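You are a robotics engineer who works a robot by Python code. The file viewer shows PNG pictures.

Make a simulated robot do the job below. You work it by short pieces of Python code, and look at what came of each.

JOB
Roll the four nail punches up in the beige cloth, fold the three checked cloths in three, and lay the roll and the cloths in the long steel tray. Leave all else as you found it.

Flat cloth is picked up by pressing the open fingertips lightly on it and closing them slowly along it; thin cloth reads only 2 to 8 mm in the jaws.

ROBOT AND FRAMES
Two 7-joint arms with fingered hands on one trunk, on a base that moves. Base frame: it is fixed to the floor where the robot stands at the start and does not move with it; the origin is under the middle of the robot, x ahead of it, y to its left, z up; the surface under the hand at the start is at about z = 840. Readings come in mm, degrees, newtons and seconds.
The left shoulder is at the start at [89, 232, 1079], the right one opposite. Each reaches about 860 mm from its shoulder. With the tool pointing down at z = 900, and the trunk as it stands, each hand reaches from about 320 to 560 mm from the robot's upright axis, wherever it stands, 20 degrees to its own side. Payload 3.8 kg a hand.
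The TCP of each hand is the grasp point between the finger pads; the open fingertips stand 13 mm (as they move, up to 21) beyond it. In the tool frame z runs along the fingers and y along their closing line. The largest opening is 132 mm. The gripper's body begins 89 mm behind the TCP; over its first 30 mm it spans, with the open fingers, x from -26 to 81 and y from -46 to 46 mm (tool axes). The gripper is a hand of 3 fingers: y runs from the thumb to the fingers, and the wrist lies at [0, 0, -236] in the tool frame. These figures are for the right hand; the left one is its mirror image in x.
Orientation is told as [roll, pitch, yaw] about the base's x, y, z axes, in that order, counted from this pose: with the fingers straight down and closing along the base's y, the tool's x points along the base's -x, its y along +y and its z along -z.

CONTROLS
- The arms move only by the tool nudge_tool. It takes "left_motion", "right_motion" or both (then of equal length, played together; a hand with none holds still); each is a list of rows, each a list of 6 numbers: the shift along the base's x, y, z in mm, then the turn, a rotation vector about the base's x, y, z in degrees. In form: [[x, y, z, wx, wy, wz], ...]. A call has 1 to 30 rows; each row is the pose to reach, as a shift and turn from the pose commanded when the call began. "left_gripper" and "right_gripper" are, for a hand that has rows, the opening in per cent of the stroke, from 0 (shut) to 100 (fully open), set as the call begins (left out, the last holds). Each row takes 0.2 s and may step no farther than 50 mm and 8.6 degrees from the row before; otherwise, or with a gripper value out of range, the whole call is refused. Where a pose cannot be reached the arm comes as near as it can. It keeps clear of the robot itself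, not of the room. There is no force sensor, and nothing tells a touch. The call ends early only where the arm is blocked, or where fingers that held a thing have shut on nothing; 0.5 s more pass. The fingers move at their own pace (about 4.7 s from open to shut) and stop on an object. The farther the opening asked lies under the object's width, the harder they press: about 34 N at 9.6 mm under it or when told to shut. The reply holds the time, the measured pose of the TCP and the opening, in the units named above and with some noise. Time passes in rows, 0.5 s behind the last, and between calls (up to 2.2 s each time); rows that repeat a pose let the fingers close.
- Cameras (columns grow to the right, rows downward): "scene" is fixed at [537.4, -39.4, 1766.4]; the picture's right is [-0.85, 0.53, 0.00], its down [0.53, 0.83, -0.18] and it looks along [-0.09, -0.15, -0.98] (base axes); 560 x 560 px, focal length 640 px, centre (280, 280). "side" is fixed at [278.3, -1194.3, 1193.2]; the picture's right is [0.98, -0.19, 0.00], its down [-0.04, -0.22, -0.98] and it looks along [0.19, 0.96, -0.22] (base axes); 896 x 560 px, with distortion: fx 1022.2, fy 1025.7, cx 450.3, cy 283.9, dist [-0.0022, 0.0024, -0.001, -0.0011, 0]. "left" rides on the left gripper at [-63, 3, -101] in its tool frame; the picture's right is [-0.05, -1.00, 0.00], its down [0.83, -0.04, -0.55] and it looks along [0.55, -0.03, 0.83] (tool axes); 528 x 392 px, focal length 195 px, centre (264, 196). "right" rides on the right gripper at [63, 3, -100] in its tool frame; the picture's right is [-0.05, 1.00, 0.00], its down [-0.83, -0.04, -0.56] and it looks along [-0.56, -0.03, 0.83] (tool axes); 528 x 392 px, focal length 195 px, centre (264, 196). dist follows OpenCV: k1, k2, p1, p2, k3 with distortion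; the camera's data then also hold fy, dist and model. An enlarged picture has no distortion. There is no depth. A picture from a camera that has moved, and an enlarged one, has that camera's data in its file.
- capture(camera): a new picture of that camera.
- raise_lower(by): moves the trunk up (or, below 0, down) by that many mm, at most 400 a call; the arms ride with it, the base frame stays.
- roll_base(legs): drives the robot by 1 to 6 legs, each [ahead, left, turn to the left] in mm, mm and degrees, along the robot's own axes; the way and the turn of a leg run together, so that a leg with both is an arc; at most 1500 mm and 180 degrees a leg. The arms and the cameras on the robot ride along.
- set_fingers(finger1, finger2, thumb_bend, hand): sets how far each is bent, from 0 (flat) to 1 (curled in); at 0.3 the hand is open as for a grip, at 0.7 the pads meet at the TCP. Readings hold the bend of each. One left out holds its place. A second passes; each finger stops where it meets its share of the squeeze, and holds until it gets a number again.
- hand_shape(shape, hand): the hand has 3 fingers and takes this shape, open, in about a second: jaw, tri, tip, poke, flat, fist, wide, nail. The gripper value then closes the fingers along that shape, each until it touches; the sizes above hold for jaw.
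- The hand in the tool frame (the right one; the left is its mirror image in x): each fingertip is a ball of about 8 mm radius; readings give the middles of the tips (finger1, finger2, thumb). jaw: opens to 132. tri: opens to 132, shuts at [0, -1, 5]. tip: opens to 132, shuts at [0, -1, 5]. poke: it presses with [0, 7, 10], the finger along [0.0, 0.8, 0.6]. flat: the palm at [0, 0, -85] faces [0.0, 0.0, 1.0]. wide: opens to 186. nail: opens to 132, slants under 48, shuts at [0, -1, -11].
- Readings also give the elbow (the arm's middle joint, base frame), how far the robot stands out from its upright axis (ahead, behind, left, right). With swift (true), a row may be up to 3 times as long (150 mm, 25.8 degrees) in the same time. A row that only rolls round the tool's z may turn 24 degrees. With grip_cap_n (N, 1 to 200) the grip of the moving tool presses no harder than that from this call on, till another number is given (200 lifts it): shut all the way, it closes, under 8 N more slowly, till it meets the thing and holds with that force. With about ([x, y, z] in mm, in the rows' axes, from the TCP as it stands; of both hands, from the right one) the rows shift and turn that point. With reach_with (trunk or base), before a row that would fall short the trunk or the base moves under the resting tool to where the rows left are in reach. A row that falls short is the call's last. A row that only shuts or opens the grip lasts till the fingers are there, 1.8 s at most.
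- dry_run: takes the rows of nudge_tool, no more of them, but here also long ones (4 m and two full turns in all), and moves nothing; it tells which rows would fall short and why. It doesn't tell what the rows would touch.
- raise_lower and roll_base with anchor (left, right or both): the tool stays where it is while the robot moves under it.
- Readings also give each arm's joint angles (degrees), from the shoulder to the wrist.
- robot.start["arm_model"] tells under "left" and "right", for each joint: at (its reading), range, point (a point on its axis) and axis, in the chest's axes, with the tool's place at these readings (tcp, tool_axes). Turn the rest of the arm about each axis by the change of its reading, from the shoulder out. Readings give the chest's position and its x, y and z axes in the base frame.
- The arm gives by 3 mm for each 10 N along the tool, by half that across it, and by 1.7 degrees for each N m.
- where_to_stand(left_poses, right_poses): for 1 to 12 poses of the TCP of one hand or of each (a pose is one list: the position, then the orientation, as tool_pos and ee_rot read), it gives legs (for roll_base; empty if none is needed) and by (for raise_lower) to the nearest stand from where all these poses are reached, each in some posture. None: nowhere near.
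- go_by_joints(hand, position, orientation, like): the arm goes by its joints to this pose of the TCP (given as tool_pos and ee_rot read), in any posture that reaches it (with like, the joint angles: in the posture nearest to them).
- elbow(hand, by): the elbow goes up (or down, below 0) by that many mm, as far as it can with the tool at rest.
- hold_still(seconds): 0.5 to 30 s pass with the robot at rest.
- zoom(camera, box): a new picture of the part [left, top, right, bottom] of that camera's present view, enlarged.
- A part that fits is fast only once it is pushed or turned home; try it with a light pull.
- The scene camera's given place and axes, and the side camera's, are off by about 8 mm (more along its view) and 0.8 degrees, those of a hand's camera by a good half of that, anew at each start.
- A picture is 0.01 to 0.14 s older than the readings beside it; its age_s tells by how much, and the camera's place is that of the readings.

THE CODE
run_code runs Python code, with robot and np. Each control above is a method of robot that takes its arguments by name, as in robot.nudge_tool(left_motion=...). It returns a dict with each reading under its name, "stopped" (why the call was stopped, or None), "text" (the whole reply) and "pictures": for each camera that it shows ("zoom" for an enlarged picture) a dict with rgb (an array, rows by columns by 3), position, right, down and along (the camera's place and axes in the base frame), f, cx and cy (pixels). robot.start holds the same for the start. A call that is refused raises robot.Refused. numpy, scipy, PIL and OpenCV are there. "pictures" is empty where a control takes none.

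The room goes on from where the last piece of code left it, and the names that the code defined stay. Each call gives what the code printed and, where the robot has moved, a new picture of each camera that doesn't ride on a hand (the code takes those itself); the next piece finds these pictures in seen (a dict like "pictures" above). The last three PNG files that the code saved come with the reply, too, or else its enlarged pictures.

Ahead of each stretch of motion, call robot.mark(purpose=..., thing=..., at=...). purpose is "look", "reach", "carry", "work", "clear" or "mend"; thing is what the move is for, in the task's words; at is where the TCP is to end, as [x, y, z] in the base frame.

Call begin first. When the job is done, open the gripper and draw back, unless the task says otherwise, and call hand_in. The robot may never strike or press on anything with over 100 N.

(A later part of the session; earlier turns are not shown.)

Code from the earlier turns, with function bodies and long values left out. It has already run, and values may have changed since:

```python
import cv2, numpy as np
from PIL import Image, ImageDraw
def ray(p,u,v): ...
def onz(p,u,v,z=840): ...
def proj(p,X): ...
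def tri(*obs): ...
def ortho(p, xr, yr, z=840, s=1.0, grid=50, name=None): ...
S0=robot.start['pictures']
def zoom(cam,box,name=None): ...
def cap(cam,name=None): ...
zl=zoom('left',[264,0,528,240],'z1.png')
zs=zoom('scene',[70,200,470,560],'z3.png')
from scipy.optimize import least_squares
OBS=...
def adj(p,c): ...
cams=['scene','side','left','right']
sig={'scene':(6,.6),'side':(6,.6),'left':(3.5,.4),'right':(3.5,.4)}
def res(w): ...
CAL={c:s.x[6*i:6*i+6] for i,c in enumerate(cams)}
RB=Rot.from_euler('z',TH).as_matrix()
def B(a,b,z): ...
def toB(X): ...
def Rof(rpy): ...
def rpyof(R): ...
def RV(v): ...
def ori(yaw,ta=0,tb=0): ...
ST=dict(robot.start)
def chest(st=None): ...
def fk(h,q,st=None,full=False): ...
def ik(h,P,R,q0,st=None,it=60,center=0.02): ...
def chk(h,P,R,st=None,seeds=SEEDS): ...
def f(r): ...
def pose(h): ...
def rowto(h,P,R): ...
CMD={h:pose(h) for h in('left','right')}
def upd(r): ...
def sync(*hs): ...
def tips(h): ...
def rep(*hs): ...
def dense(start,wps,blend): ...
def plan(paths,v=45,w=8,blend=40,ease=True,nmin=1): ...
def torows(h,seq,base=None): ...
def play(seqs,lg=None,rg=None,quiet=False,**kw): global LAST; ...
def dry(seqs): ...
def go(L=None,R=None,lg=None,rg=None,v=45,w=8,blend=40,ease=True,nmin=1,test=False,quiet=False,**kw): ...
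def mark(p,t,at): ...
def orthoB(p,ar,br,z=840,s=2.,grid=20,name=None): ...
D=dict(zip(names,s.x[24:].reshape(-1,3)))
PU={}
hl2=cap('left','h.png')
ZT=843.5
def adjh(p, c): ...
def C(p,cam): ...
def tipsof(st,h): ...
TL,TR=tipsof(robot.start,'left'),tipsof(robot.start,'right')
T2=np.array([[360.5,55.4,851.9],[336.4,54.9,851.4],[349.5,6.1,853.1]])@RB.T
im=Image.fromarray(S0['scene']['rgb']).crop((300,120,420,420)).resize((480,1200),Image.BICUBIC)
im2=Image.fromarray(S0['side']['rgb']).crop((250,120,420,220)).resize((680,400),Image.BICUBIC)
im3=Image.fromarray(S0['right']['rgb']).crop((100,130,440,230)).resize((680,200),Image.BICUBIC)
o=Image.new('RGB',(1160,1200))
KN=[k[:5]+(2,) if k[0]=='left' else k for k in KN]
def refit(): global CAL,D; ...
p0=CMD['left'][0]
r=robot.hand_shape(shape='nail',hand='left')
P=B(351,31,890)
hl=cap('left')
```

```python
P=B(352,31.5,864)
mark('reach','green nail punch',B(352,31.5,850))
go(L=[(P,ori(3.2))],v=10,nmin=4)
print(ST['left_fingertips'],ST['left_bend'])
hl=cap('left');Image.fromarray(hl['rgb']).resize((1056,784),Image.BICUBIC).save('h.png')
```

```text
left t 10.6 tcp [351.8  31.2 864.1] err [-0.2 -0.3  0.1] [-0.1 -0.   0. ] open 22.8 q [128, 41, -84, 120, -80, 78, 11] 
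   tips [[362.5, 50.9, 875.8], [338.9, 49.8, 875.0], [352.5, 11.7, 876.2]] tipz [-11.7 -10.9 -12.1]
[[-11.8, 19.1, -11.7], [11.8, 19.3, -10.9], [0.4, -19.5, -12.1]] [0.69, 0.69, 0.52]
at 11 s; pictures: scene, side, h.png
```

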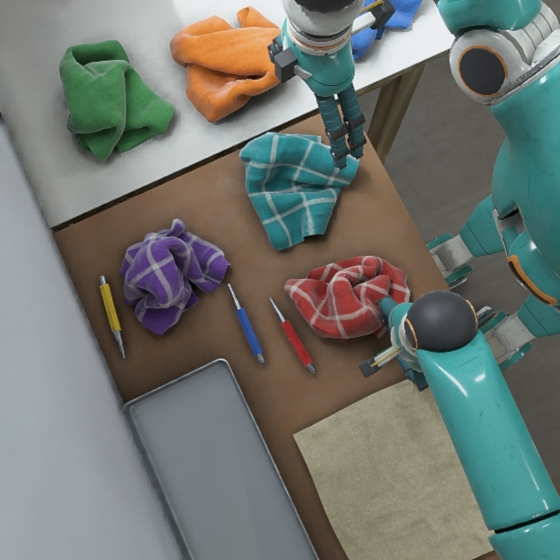

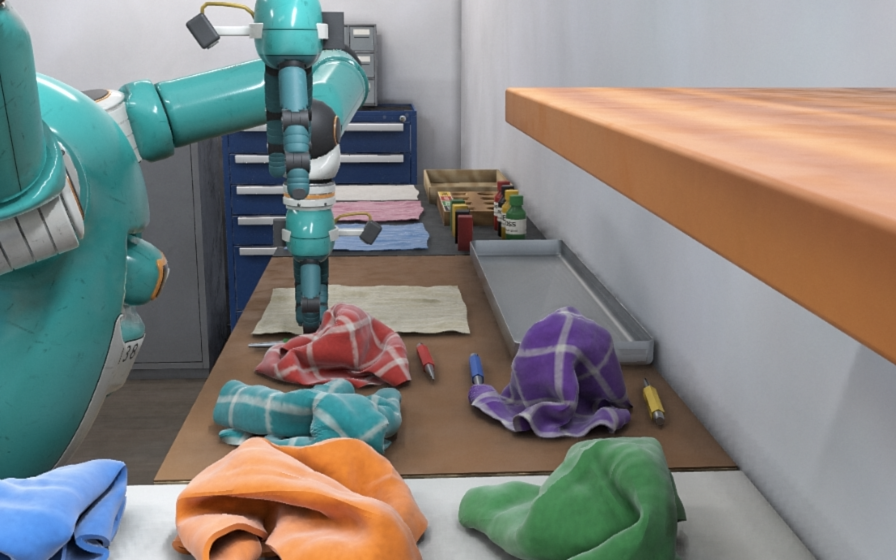

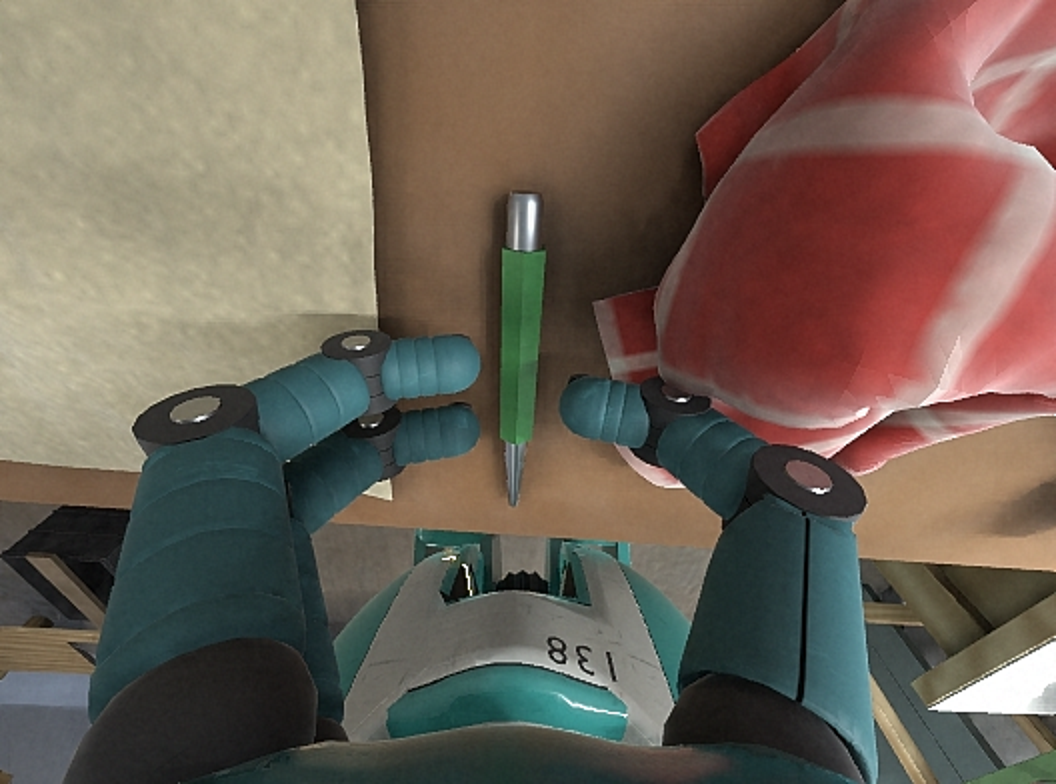

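```python
P=B(352,31.8,841);Rg=ori(3.2)
go(L=[(P,Rg)],v=12)
print(ST['left_fingertips'])
hl=cap('left');Image.fromarray(hl['rgb']).resize((1056,784),Image.BICUBIC).save('h.png')
```

```text
left t 11.7 tcp [352.1  31.5 840.9] err [ 0.1 -0.3 -0.1] [-0.1 -0.   0. ] open 23.0 q [126, 40, -86, 120, -83, 77, 12] 
   tips [[362.8, 51.2, 852.6], [339.2, 50.1, 851.8], [352.7, 12.0, 853.0]] tipz [-11.7 -10.9 -12.1]
[[-11.8, 19.1, -11.7], [11.8, 19.3, -10.9], [0.4, -19.5, -12.1]]
at 12 s; pictures: scene, side, h.png
```

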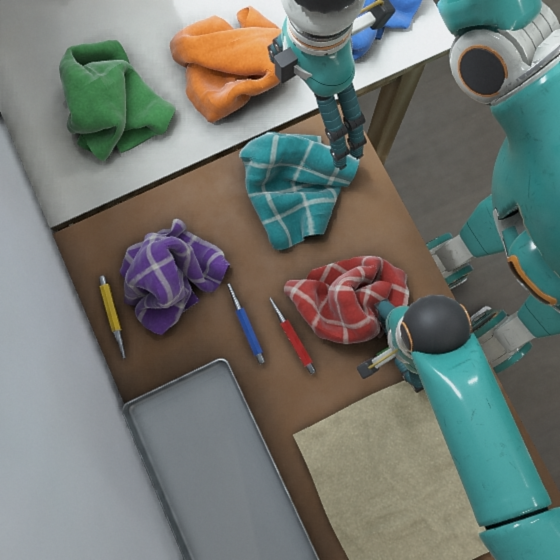

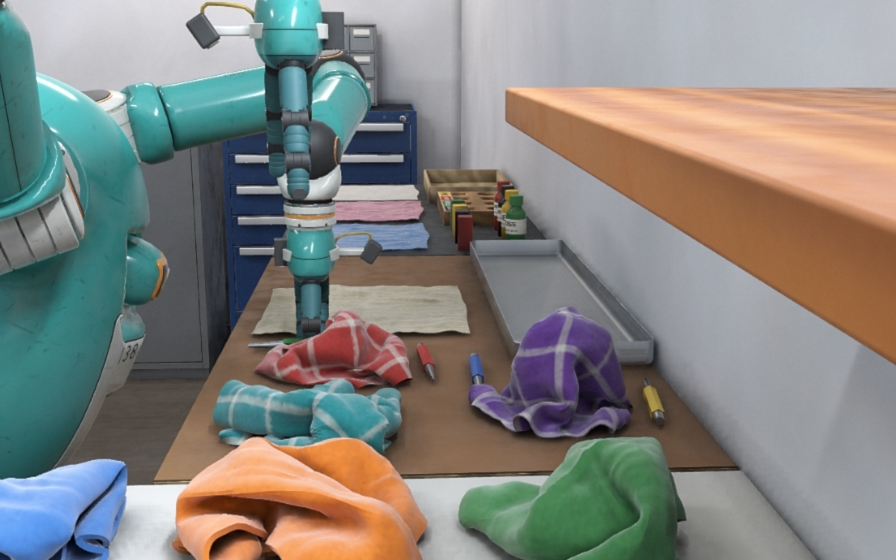

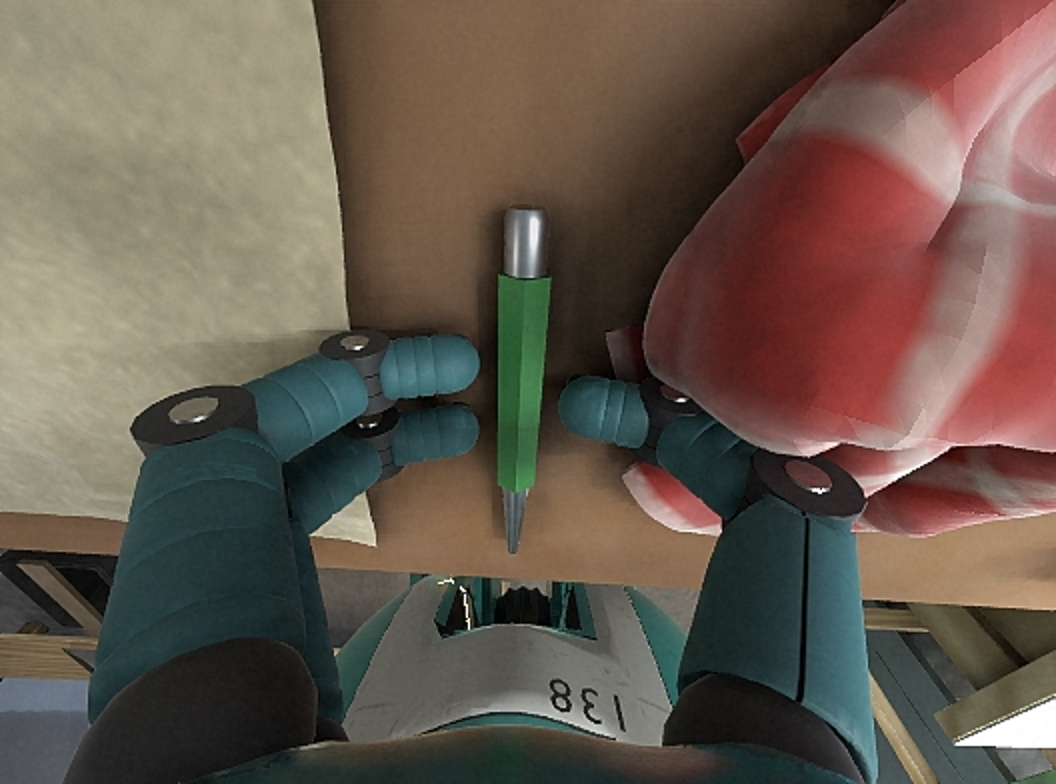

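```python
P=B(352,31.8,839.3)
play({'left':[(P,Rg)]})
play({'left':[(P,Rg)]*4},lg=0,grip_cap_n=6)
print(ST['left_fingertips'])
mark('carry','green nail punch',B(336,208,845))
play({'left':[(P+[0,0,dz],Rg) for dz in(6,14,22,30)]})
hl=cap('left');Image.fromarray(hl['rgb']).resize((1056,784),Image.BICUBIC).save('h.png')
```

```text
left t 12.2 tcp [352.1  31.7 839.6] err [ 0.1 -0.1  0.3] [-0.1 -0.   0. ] open 23.0 q [126, 40, -86, 120, -83, 77, 12] 
   tips [[362.8, 51.4, 851.3], [339.3, 50.3, 850.5], [352.8, 12.2, 851.7]] tipz [-11.7 -10.9 -12.1]
left t 13.8 tcp [352.   31.7 839.6] err [ 0.  -0.1  0.3] [-0.1 -0.   0. ] open 10.4 q [126, 40, -86, 120, -83, 77, 12] 
   tips [[363.4, 44.7, 850.6], [339.6, 43.2, 850.7], [353.9, 17.0, 852.1]] tipz [-11.  -11.1 -12.5]
[[-12.1, 12.3, -11.0], [11.8, 12.2, -11.1], [-1.0, -14.8, -12.5]]
left t 15.0 tcp [351.6  31.8 870.2] err [-0.4  0.   0.9] [-0.2 -0.   0. ] open 7.4 q [128, 42, -84, 120, -79, 79, 11] 
   tips [[362.7, 44.1, 880.8], [338.9, 41.9, 881.2], [352.1, 18.9, 881.7]] tipz [-10.6 -11.  -11.5]
at 15 s; pictures: scene, side, h.png
```

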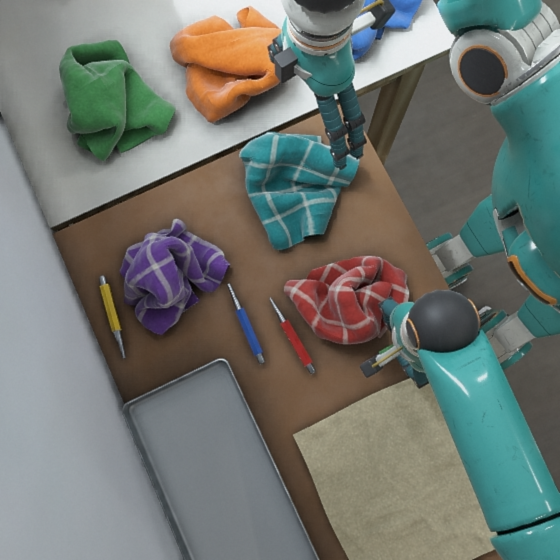

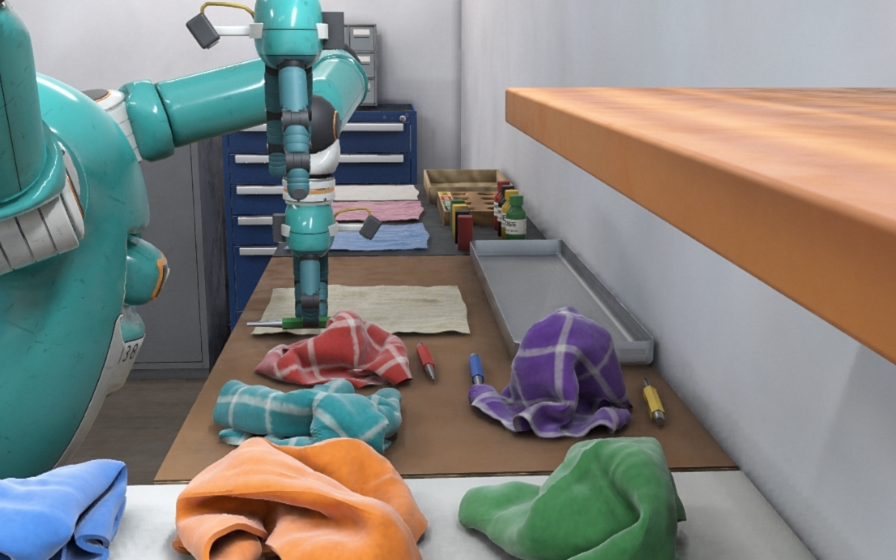

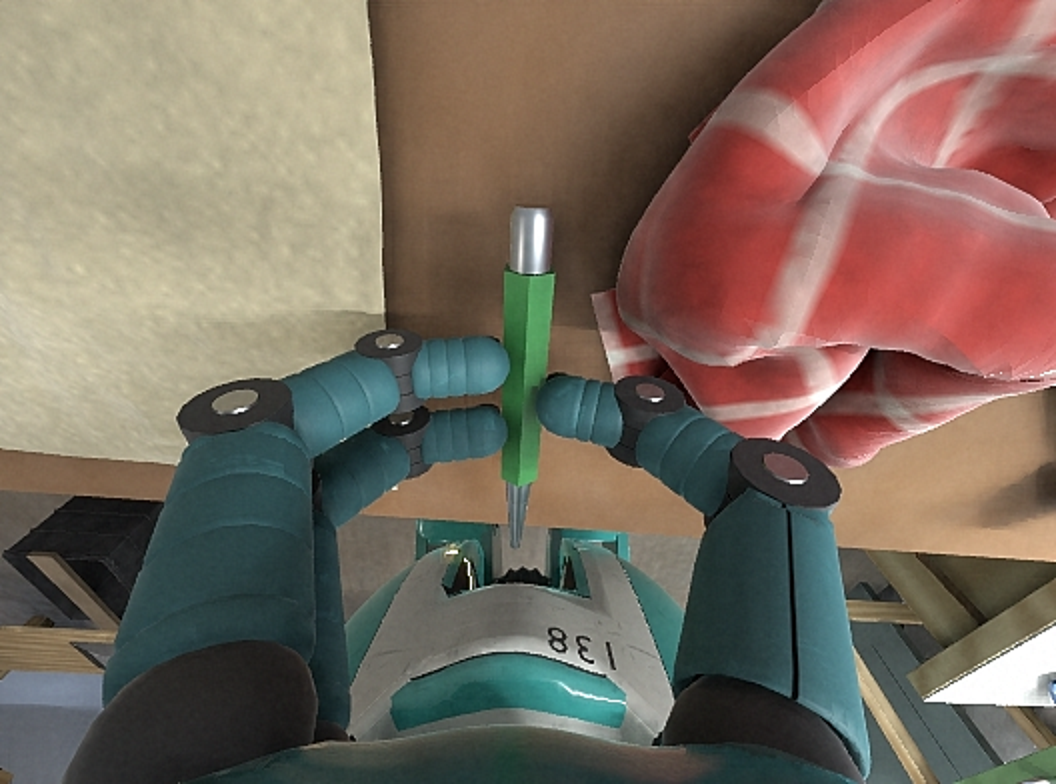

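```python
P=B(340,209,844.5);Rp=ori(90)
mark('carry','green nail punch',P)
go(L=[(B(348,110,895),ori(45)),(B(340,209,885),Rp),(P,Rp)],v=35,blend=25)
hl=cap('left');Image.fromarray(hl['rgb']).resize((1056,784),Image.BICUBIC).save('h.png')
zoom('side',[230,230,400,360],'z1.png');
```

```text
left t 18.2 tcp [339.9 209.2 844.4] err [-0.1  0.2 -0.1] [0.1 0.1 0.1] open 7.3 q [125, 76, -94, 137, -83, 74, 79] 
   tips [[328.3, 220.9, 855.0], [329.2, 197.0, 855.4], [352.9, 209.0, 855.9]] tipz [-10.6 -11.  -11.5]
at 18 s; pictures: scene, side, h.png, z1.png
```

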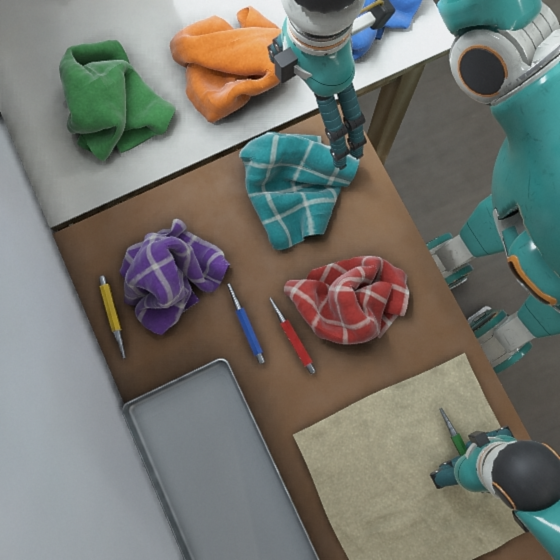

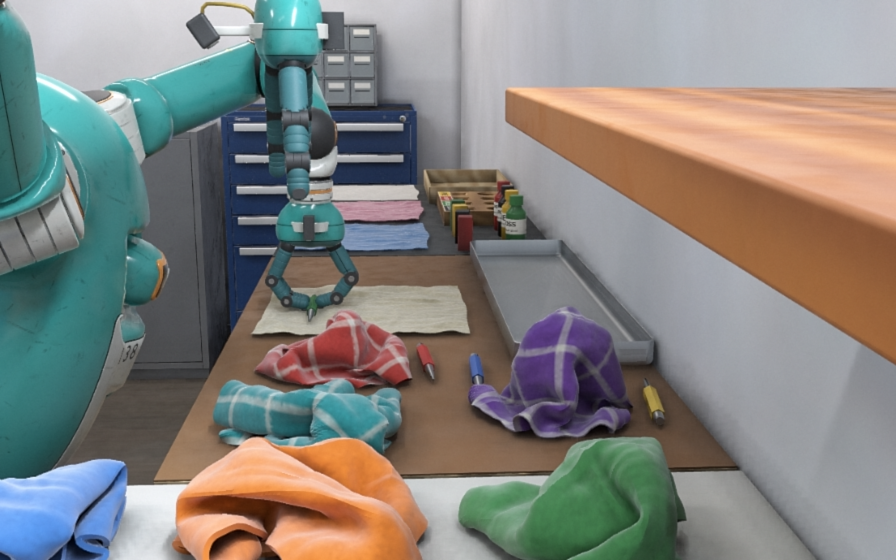

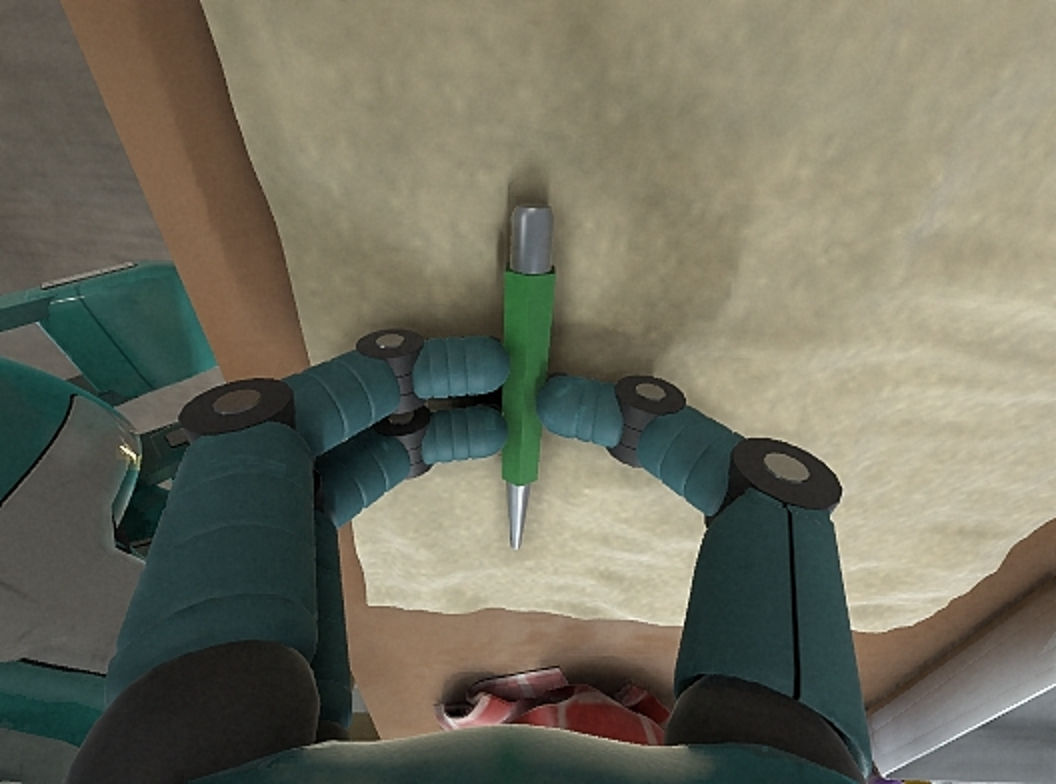

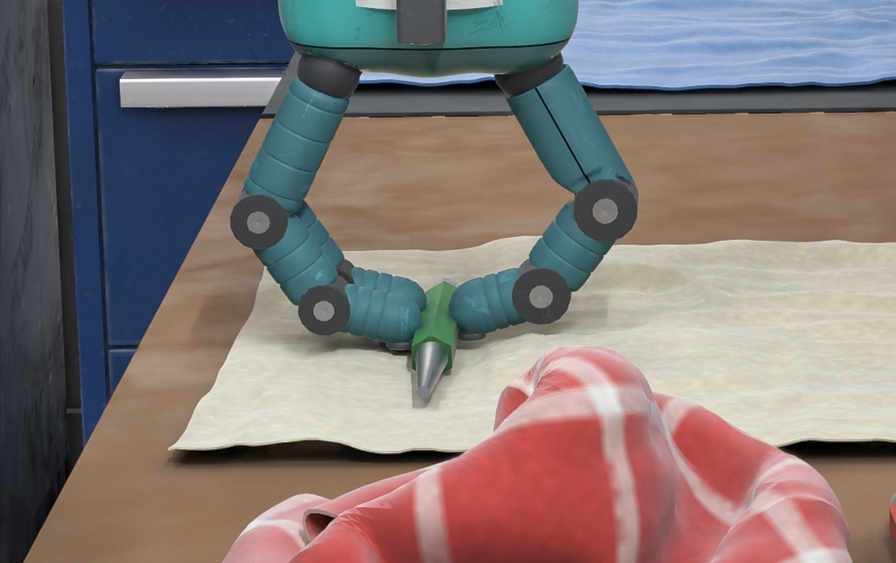

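```python
P=B(340,209,843)
play({'left':[(P,Rp)]})
mark('clear','green nail punch',P+[0,0,30])
play({'left':[(P,Rp)]*2},lg=25,quiet=True)
g,ang=PU['r'];Rg=ori(180+ang)
P2=B(g[0],g[1],885)
mark('reach','red nail punch',B(g[0],g[1],840))
go(L=[(B(340,209,900),Rp),(B(470,40,925),Rg),(P2,Rg)],blend=40)
hl=cap('left');Image.fromarray(hl['rgb']).resize((1056,784),Image.BICUBIC).save('h.png')
orthoB(C(hl,'left'),(420,580),(-180,40),z=851,s=3,name='o1.png');
```

```text
left t 18.7 tcp [340.  209.1 843.9] err [-0.   0.1  0.9] [0.1 0.  0.1] open 7.2 q [125, 76, -94, 137, -84, 74, 79] 
   tips [[328.4, 220.9, 854.5], [329.3, 197.0, 854.9], [353.1, 208.8, 856.0]] tipz [-10.6 -11.  -12.1]
left t 22.7 tcp [482.3 -37.9 885.2] err [ 0.6 -0.3  0.2] [ 0.  -0.1  0.1] open 24.4 q [133, 26, -89, 81, -72, 81, 78] 
   tips [[461.1, -27.9, 895.9], [463.0, -51.2, 896.0], [503.9, -36.8, 896.6]] tipz [-10.7 -10.8 -11.4]
at 23 s; pictures: scene, side, h.png, o1.png
```

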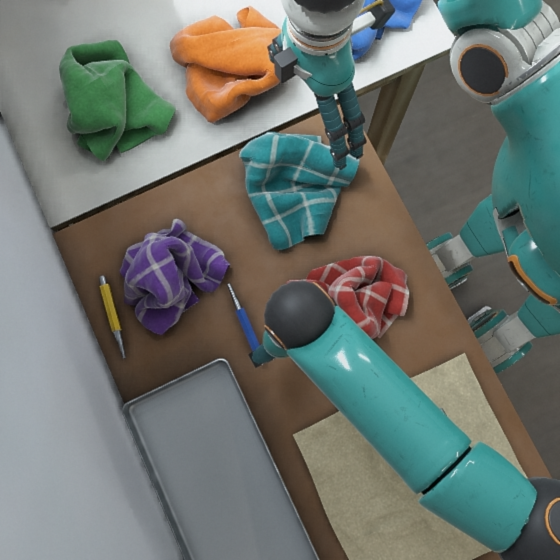

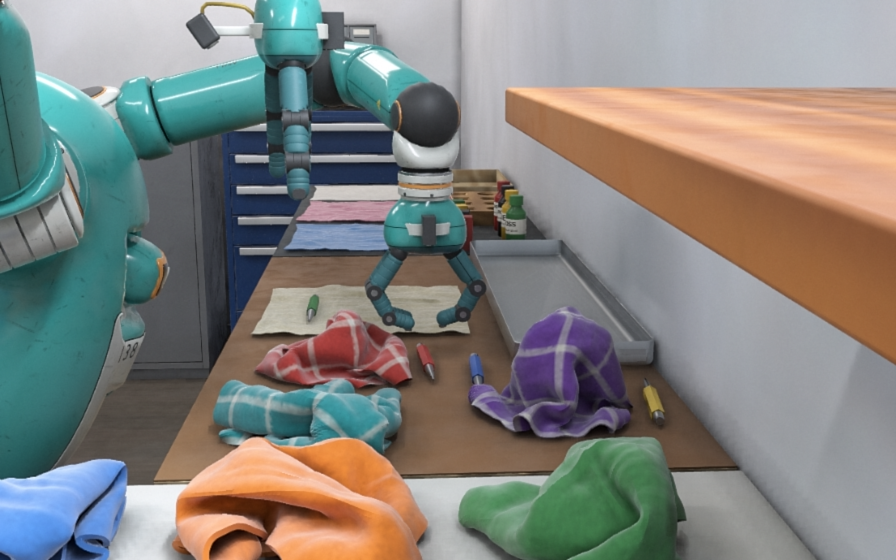

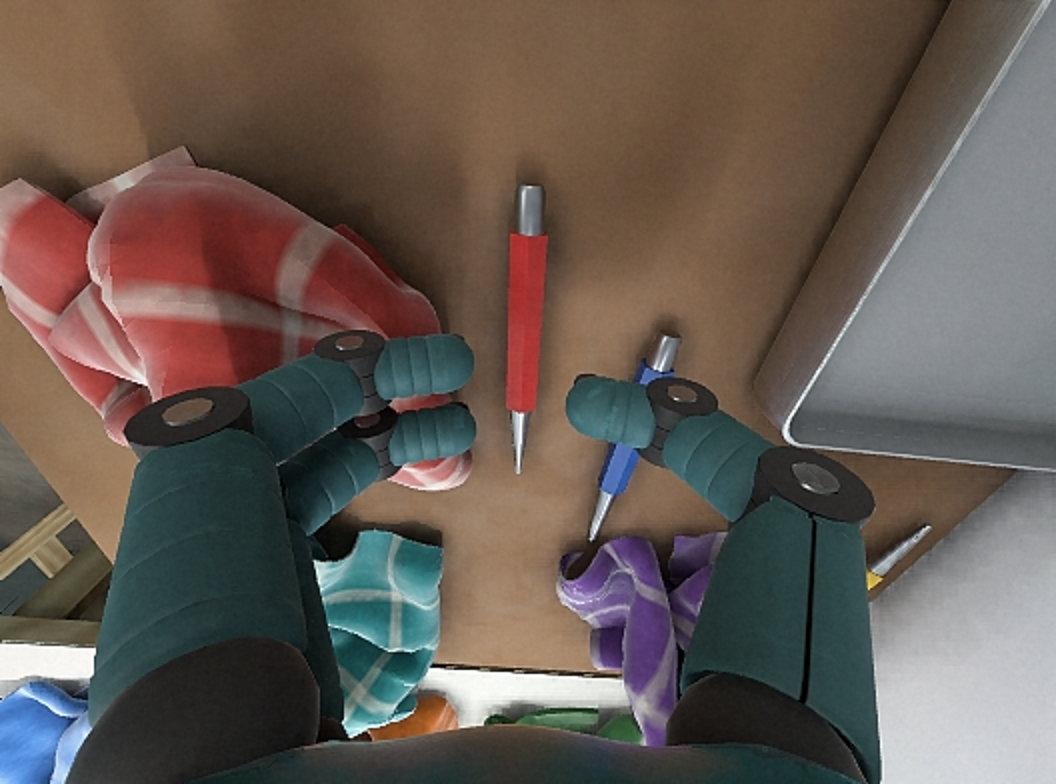

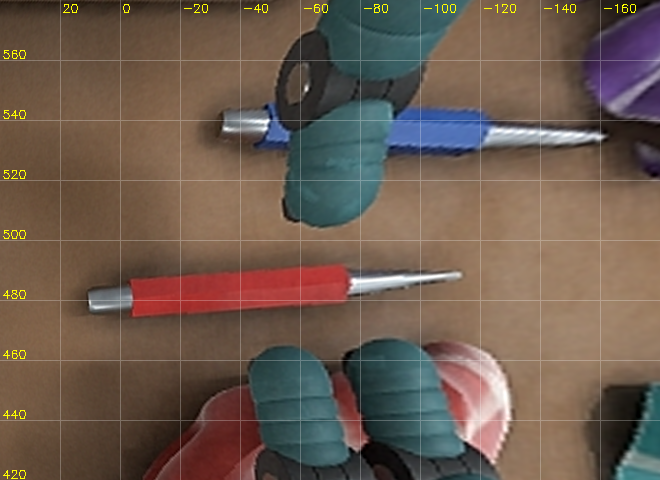

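```python
def pick_punch(h,P,Rg,thing,up=30):
    k='L' if h=='left' else 'R';gk='lg' if h=='left' else 'rg'
    mark('reach',thing,P)
    go(**{k:[(P,Rg)]},v=16)
    play({h:[(P,Rg)]*4},**{gk:0},grip_cap_n=6)
    mark('carry',thing,B(360,209,856))
    play({h:[(P+[0,0,dz],Rg) for dz in(6,14,22,up)]})
    p=cap(h);Image.fromarray(p['rgb']).resize((1056,784),Image.BICUBIC).save('h.png');return p
hl=pick_punch('left',B(483.2,-39,839.3),ori(94),'red nail punch')
orthoB(C(cap('scene'),'scene'),(240,460),(60,360),z=851,s=3,name='o1.png');
```

```text
left t 24.1 tcp [483.4 -39.2 840.3] err [ 0.2 -0.2  1. ] [-0.1 -0.2 -0.3] open 24.8 q [129, 25, -91, 82, -76, 77, 78] 
   tips [[462.2, -29.1, 850.9], [464.1, -52.5, 851.1], [504.9, -38.1, 851.8]] tipz [-10.7 -10.8 -11.4]
left t 25.9 tcp [483.1 -39.2 840. ] err [-0.1 -0.2  0.7] [-0.1 -0.2 -0.3] open 10.7 q [129, 25, -91, 82, -76, 77, 78] 
   tips [[470.5, -28.5, 850.5], [472.0, -51.9, 851.4], [498.3, -38.8, 853.4]] tipz [-10.6 -11.4 -13.3]
left t 27.2 tcp [483.3 -38.7 869.7] err [0.1 0.3 0.4] [-0.1 -0.2 -0.3] open 7.5 q [132, 26, -90, 82, -74, 79, 78] 
   tips [[472.7, -27.0, 880.6], [472.9, -51.2, 880.9], [496.8, -37.4, 882.0]] tipz [-11.  -11.2 -12.3]
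at 27 s; pictures: scene, side, h.png, o1.png
```

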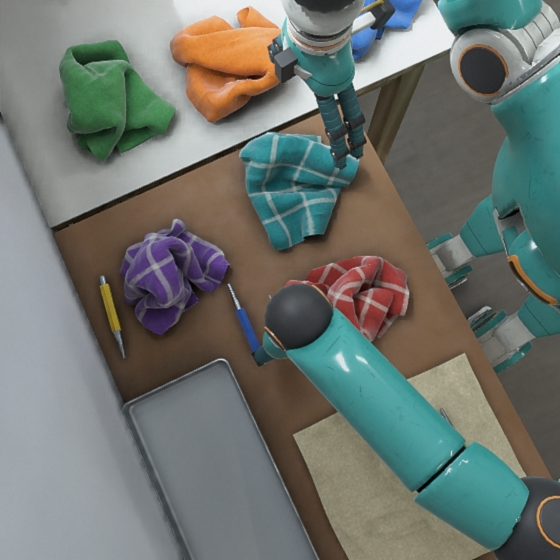

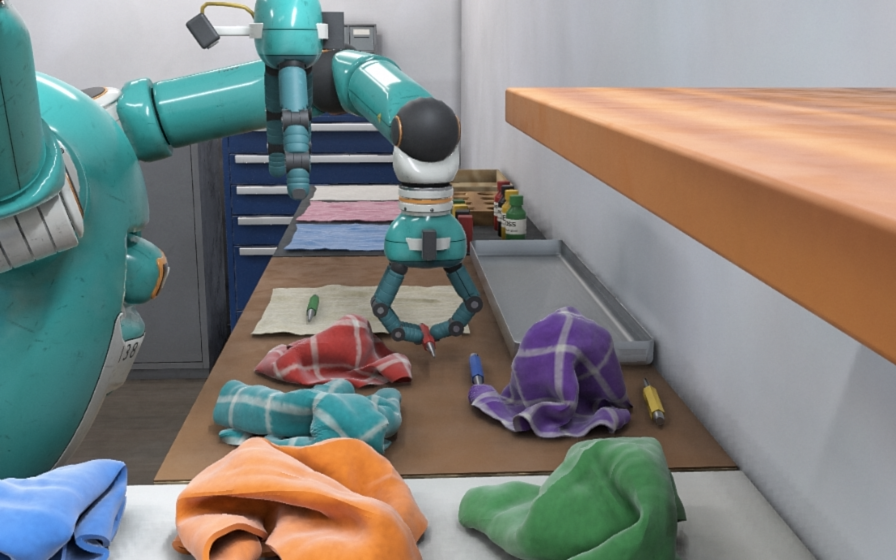

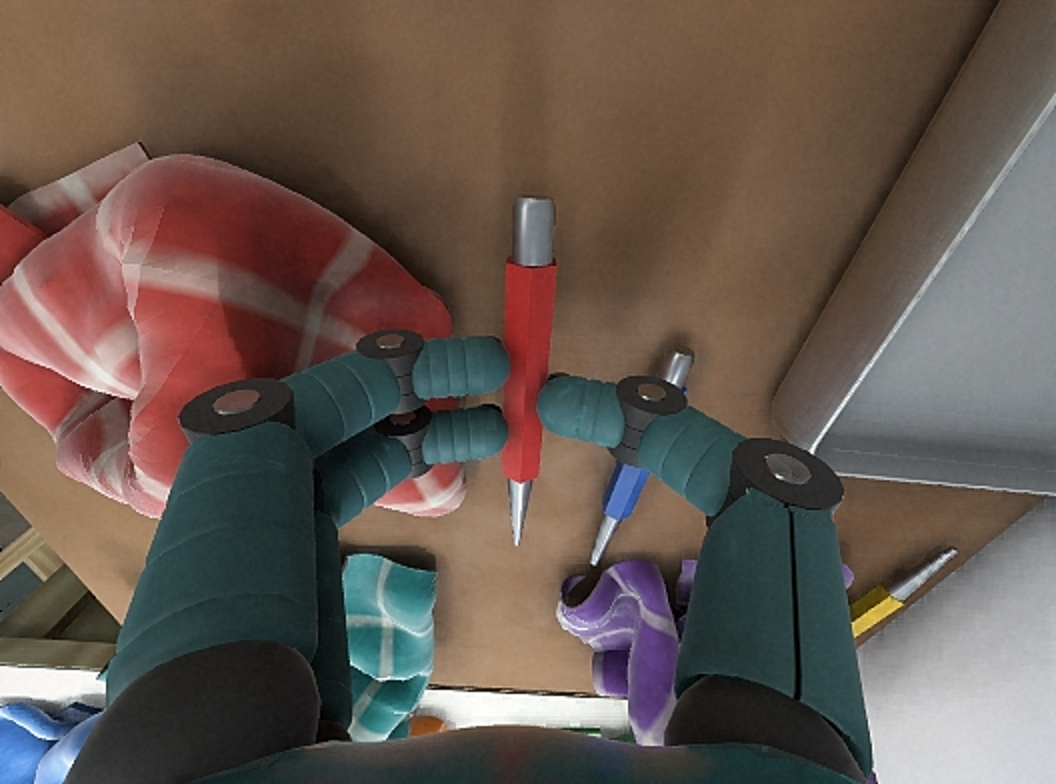

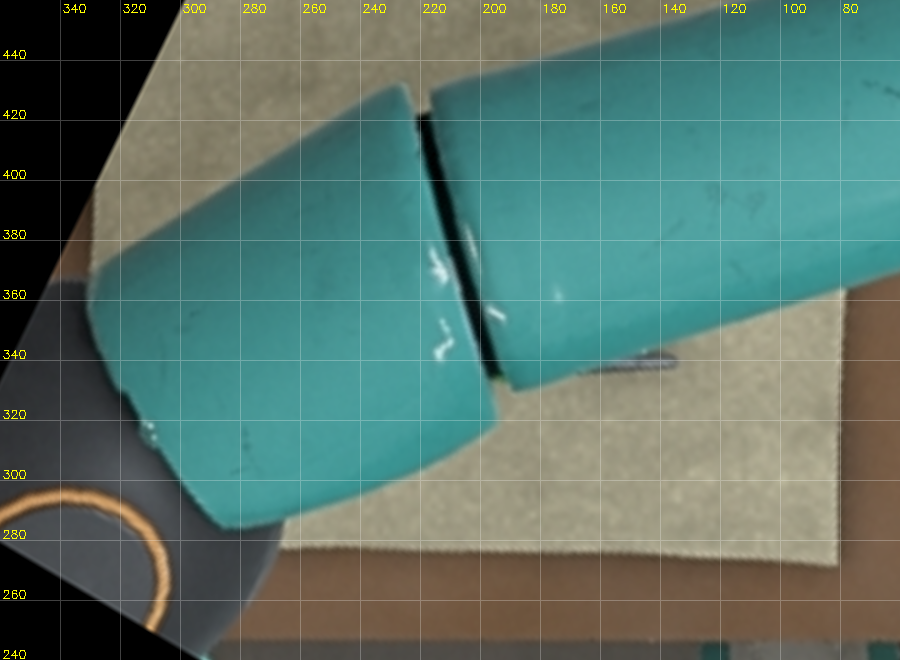

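```python
P=B(353.5,209,855.5)
mark('carry','red nail punch',P)
go(L=[(B(470,20,895),ori(93)),(B(358,209,890),Rp),(P,Rp)],v=38,blend=30)
hl=cap('left');Image.fromarray(hl['rgb']).resize((1056,784),Image.BICUBIC).save('h.png')
zoom('side',[250,250,390,340],'z1.png');
```

```text
left t 29.5 tcp [352.9 208.8 855.6] err [-0.6 -0.2  0.1] [-0.1  0.2 -0.2] open 7.4 q [126, 75, -93, 134, -81, 75, 76] 
   tips [[343.2, 221.2, 866.6], [341.7, 197.1, 866.9], [366.6, 209.2, 867.9]] tipz [-11.  -11.2 -12.3]
at 30 s; pictures: scene, side, h.png, z1.png
```

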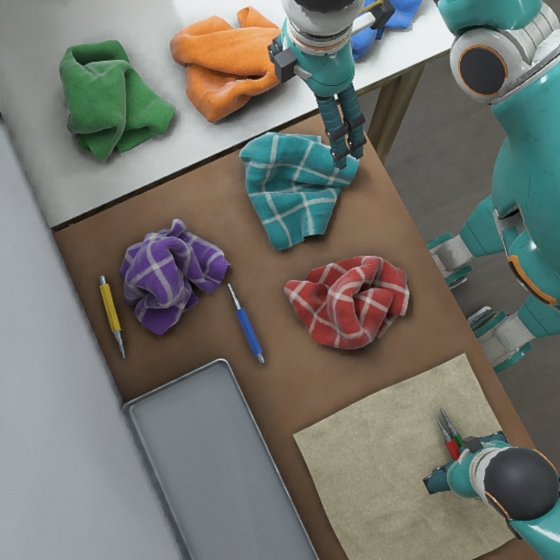

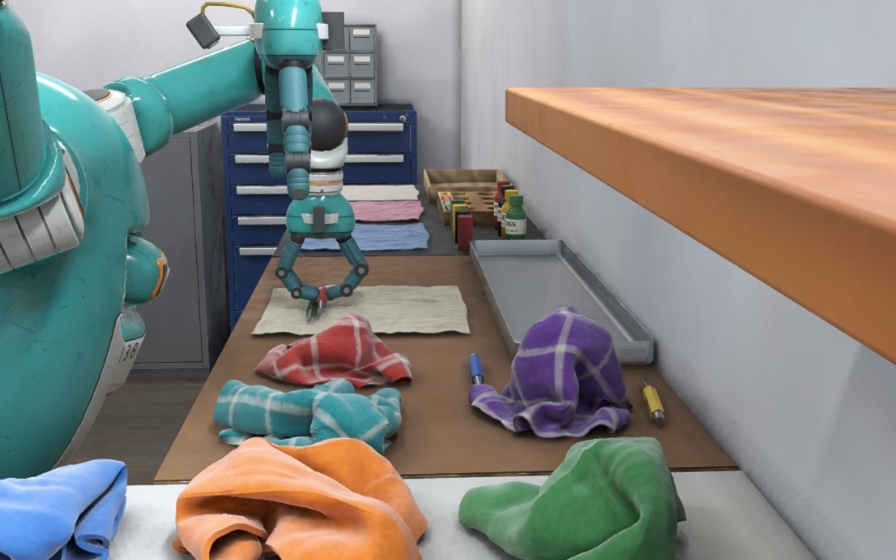

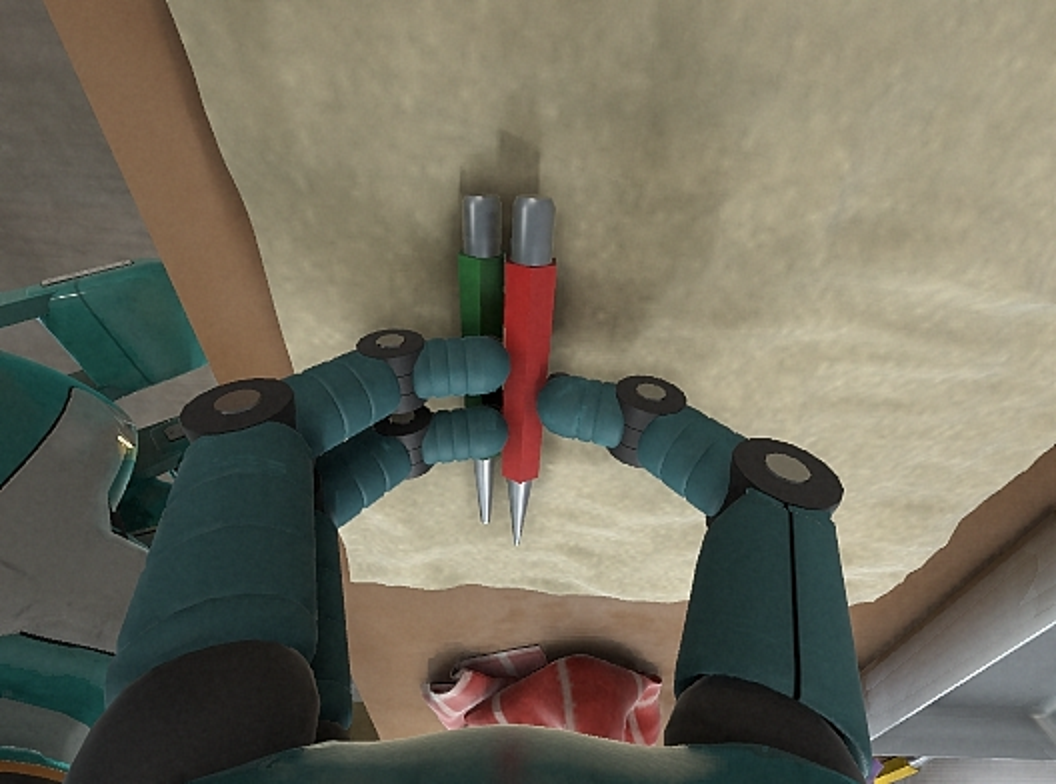

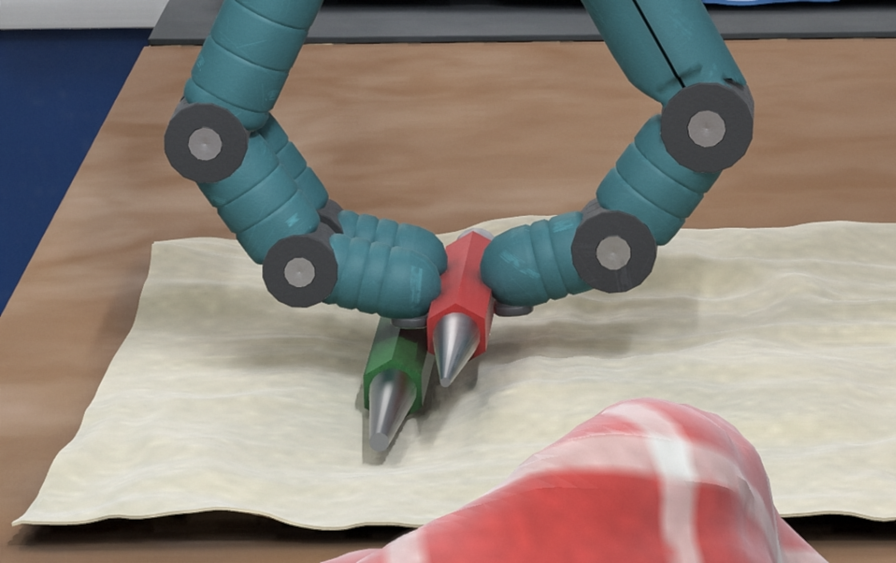

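```python
mark('clear','red nail punch',P+[0,0,30])
play({'left':[(P,Rp)]*3},lg=25,quiet=True)
Rg=ori(88)
P2=B(536.5,-85,885)
mark('reach','blue nail punch',B(536.5,-85,840))
go(L=[(B(356,209,900),Rp),(B(520,-40,925),Rg),(P2,Rg)],blend=40)
hl=cap('left');Image.fromarray(hl['rgb']).resize((1056,784),Image.BICUBIC).save('h.png')
orthoB(C(hl,'left'),(460,740),(-260,20),z=851,s=3,name='o1.png');
zoom('side',[250,250,390,340],'z1.png');
```

```text
left t 33.7 tcp [536.6 -85.9 884.5] err [ 0.1 -0.9 -0.5] [-0.1  0.2 -0.2] open 23.8 q [133, 12, -89, 53, -71, 85, 58] 
   tips [[516.8, -73.1, 895.8], [516.1, -96.2, 895.7], [557.8, -86.3, 895.9]] tipz [-11.3 -11.1 -11.5]
at 34 s; pictures: scene, side, h.png, o1.png, z1.png
```

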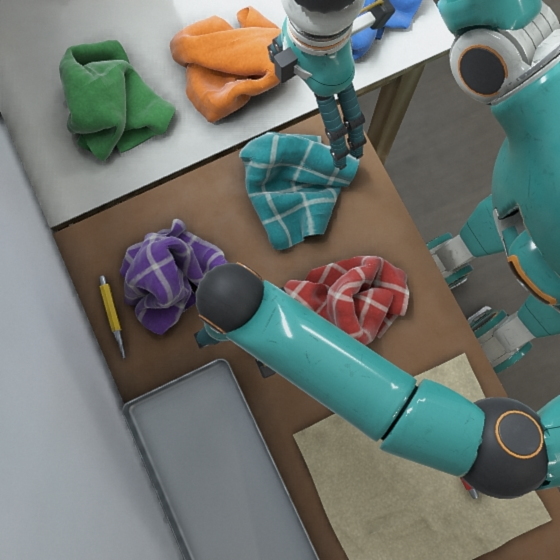

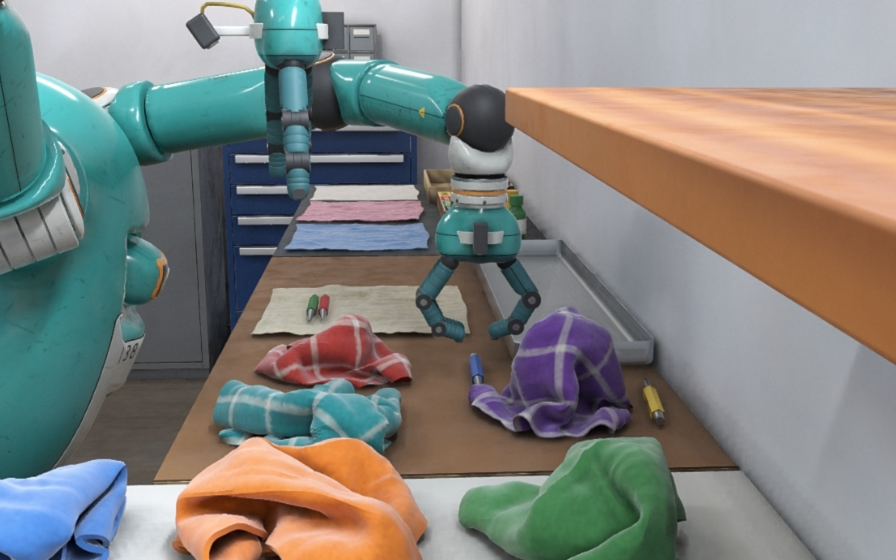

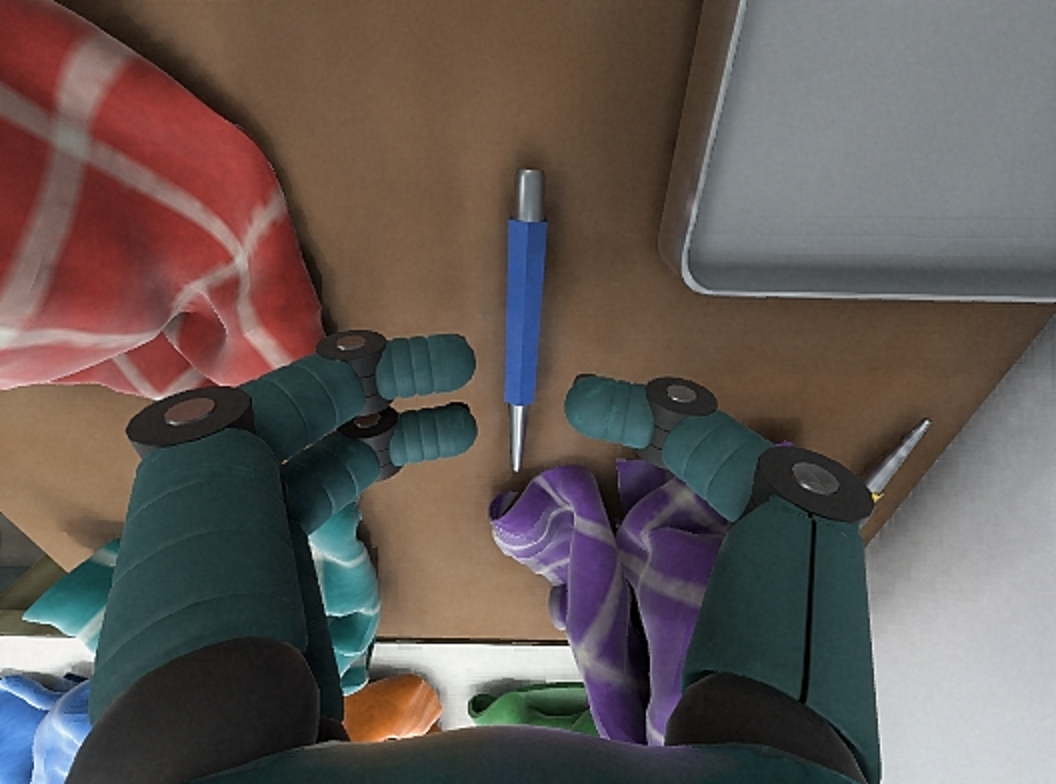

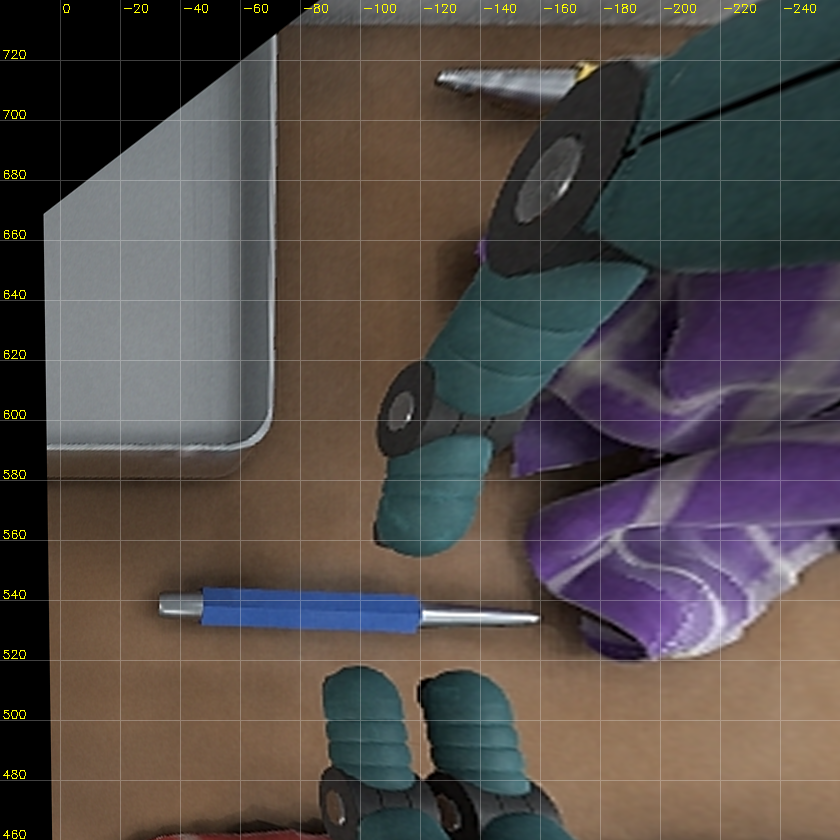

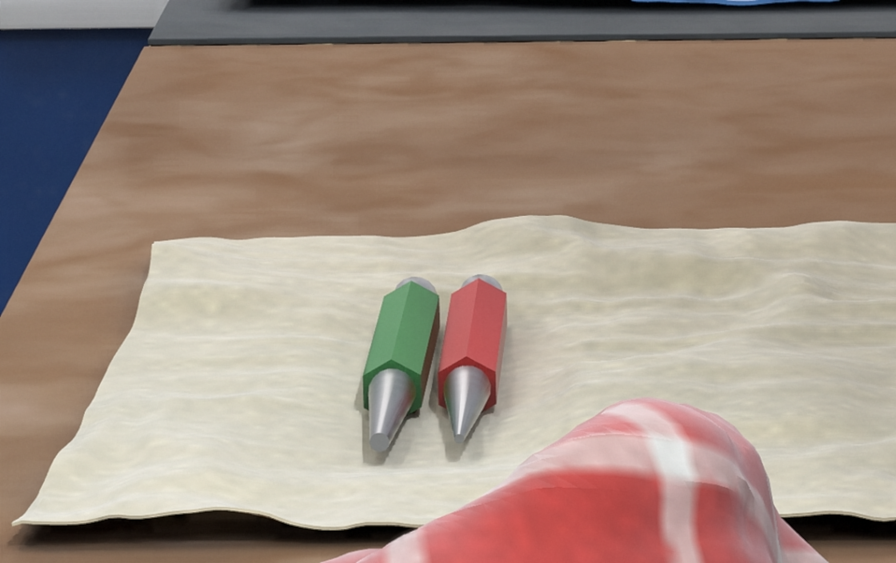

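```python
hl=pick_punch('left',B(536.7,-84,839.6),ori(88),'blue nail punch')
assert ST['left_opening']>5.5
P=B(368,209,855.5)
mark('carry','blue nail punch',P)
go(L=[(B(515,-20,895),ori(89)),(B(373,209,890),Rp),(P,Rp)],v=38,blend=30)
hl=cap('left');Image.fromarray(hl['rgb']).resize((1056,784),Image.BICUBIC).save('h.png')
zoom('side',[250,250,390,340],'z1.png');
```

```text
left t 35.1 tcp [537.  -84.1 840.9] err [ 0.3 -0.1  1.3] [-0.2  0.  -0.2] open 24.1 q [129, 11, -91, 54, -73, 81, 59] 
   tips [[517.2, -71.3, 852.2], [516.5, -94.4, 852.0], [558.2, -84.5, 852.4]] tipz [-11.3 -11.1 -11.5]
left t 36.9 tcp [536.6 -84.1 840.5] err [-0.1 -0.1  0.9] [-0.2  0.1 -0.2] open 11.1 q [129, 11, -91, 54, -73, 81, 59] 
   tips [[524.3, -71.1, 851.1], [523.7, -96.2, 851.0], [551.5, -85.1, 853.6]] tipz [-10.6 -10.4 -13.1]
left t 38.2 tcp [536.4 -83.8 869.8] err [-0.3  0.2  0.2] [-0.1  0.1 -0.2] open 7.4 q [132, 12, -89, 54, -72, 84, 59] 
   tips [[526.0, -72.1, 881.0], [525.0, -95.3, 881.0], [550.6, -84.6, 882.2]] tipz [-11.2 -11.2 -12.4]
left t 41.0 tcp [367.4 209.1 855.8] err [-0.6  0.1  0.3] [0.1 0.2 0.1] open 7.2 q [126, 74, -94, 131, -81, 75, 74] 
   tips [[356.5, 220.3, 867.1], [356.5, 197.1, 867.0], [381.7, 208.8, 868.1]] tipz [-11.2 -11.2 -12.4]
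at 41 s; pictures: scene, side, h.png, z1.png
```

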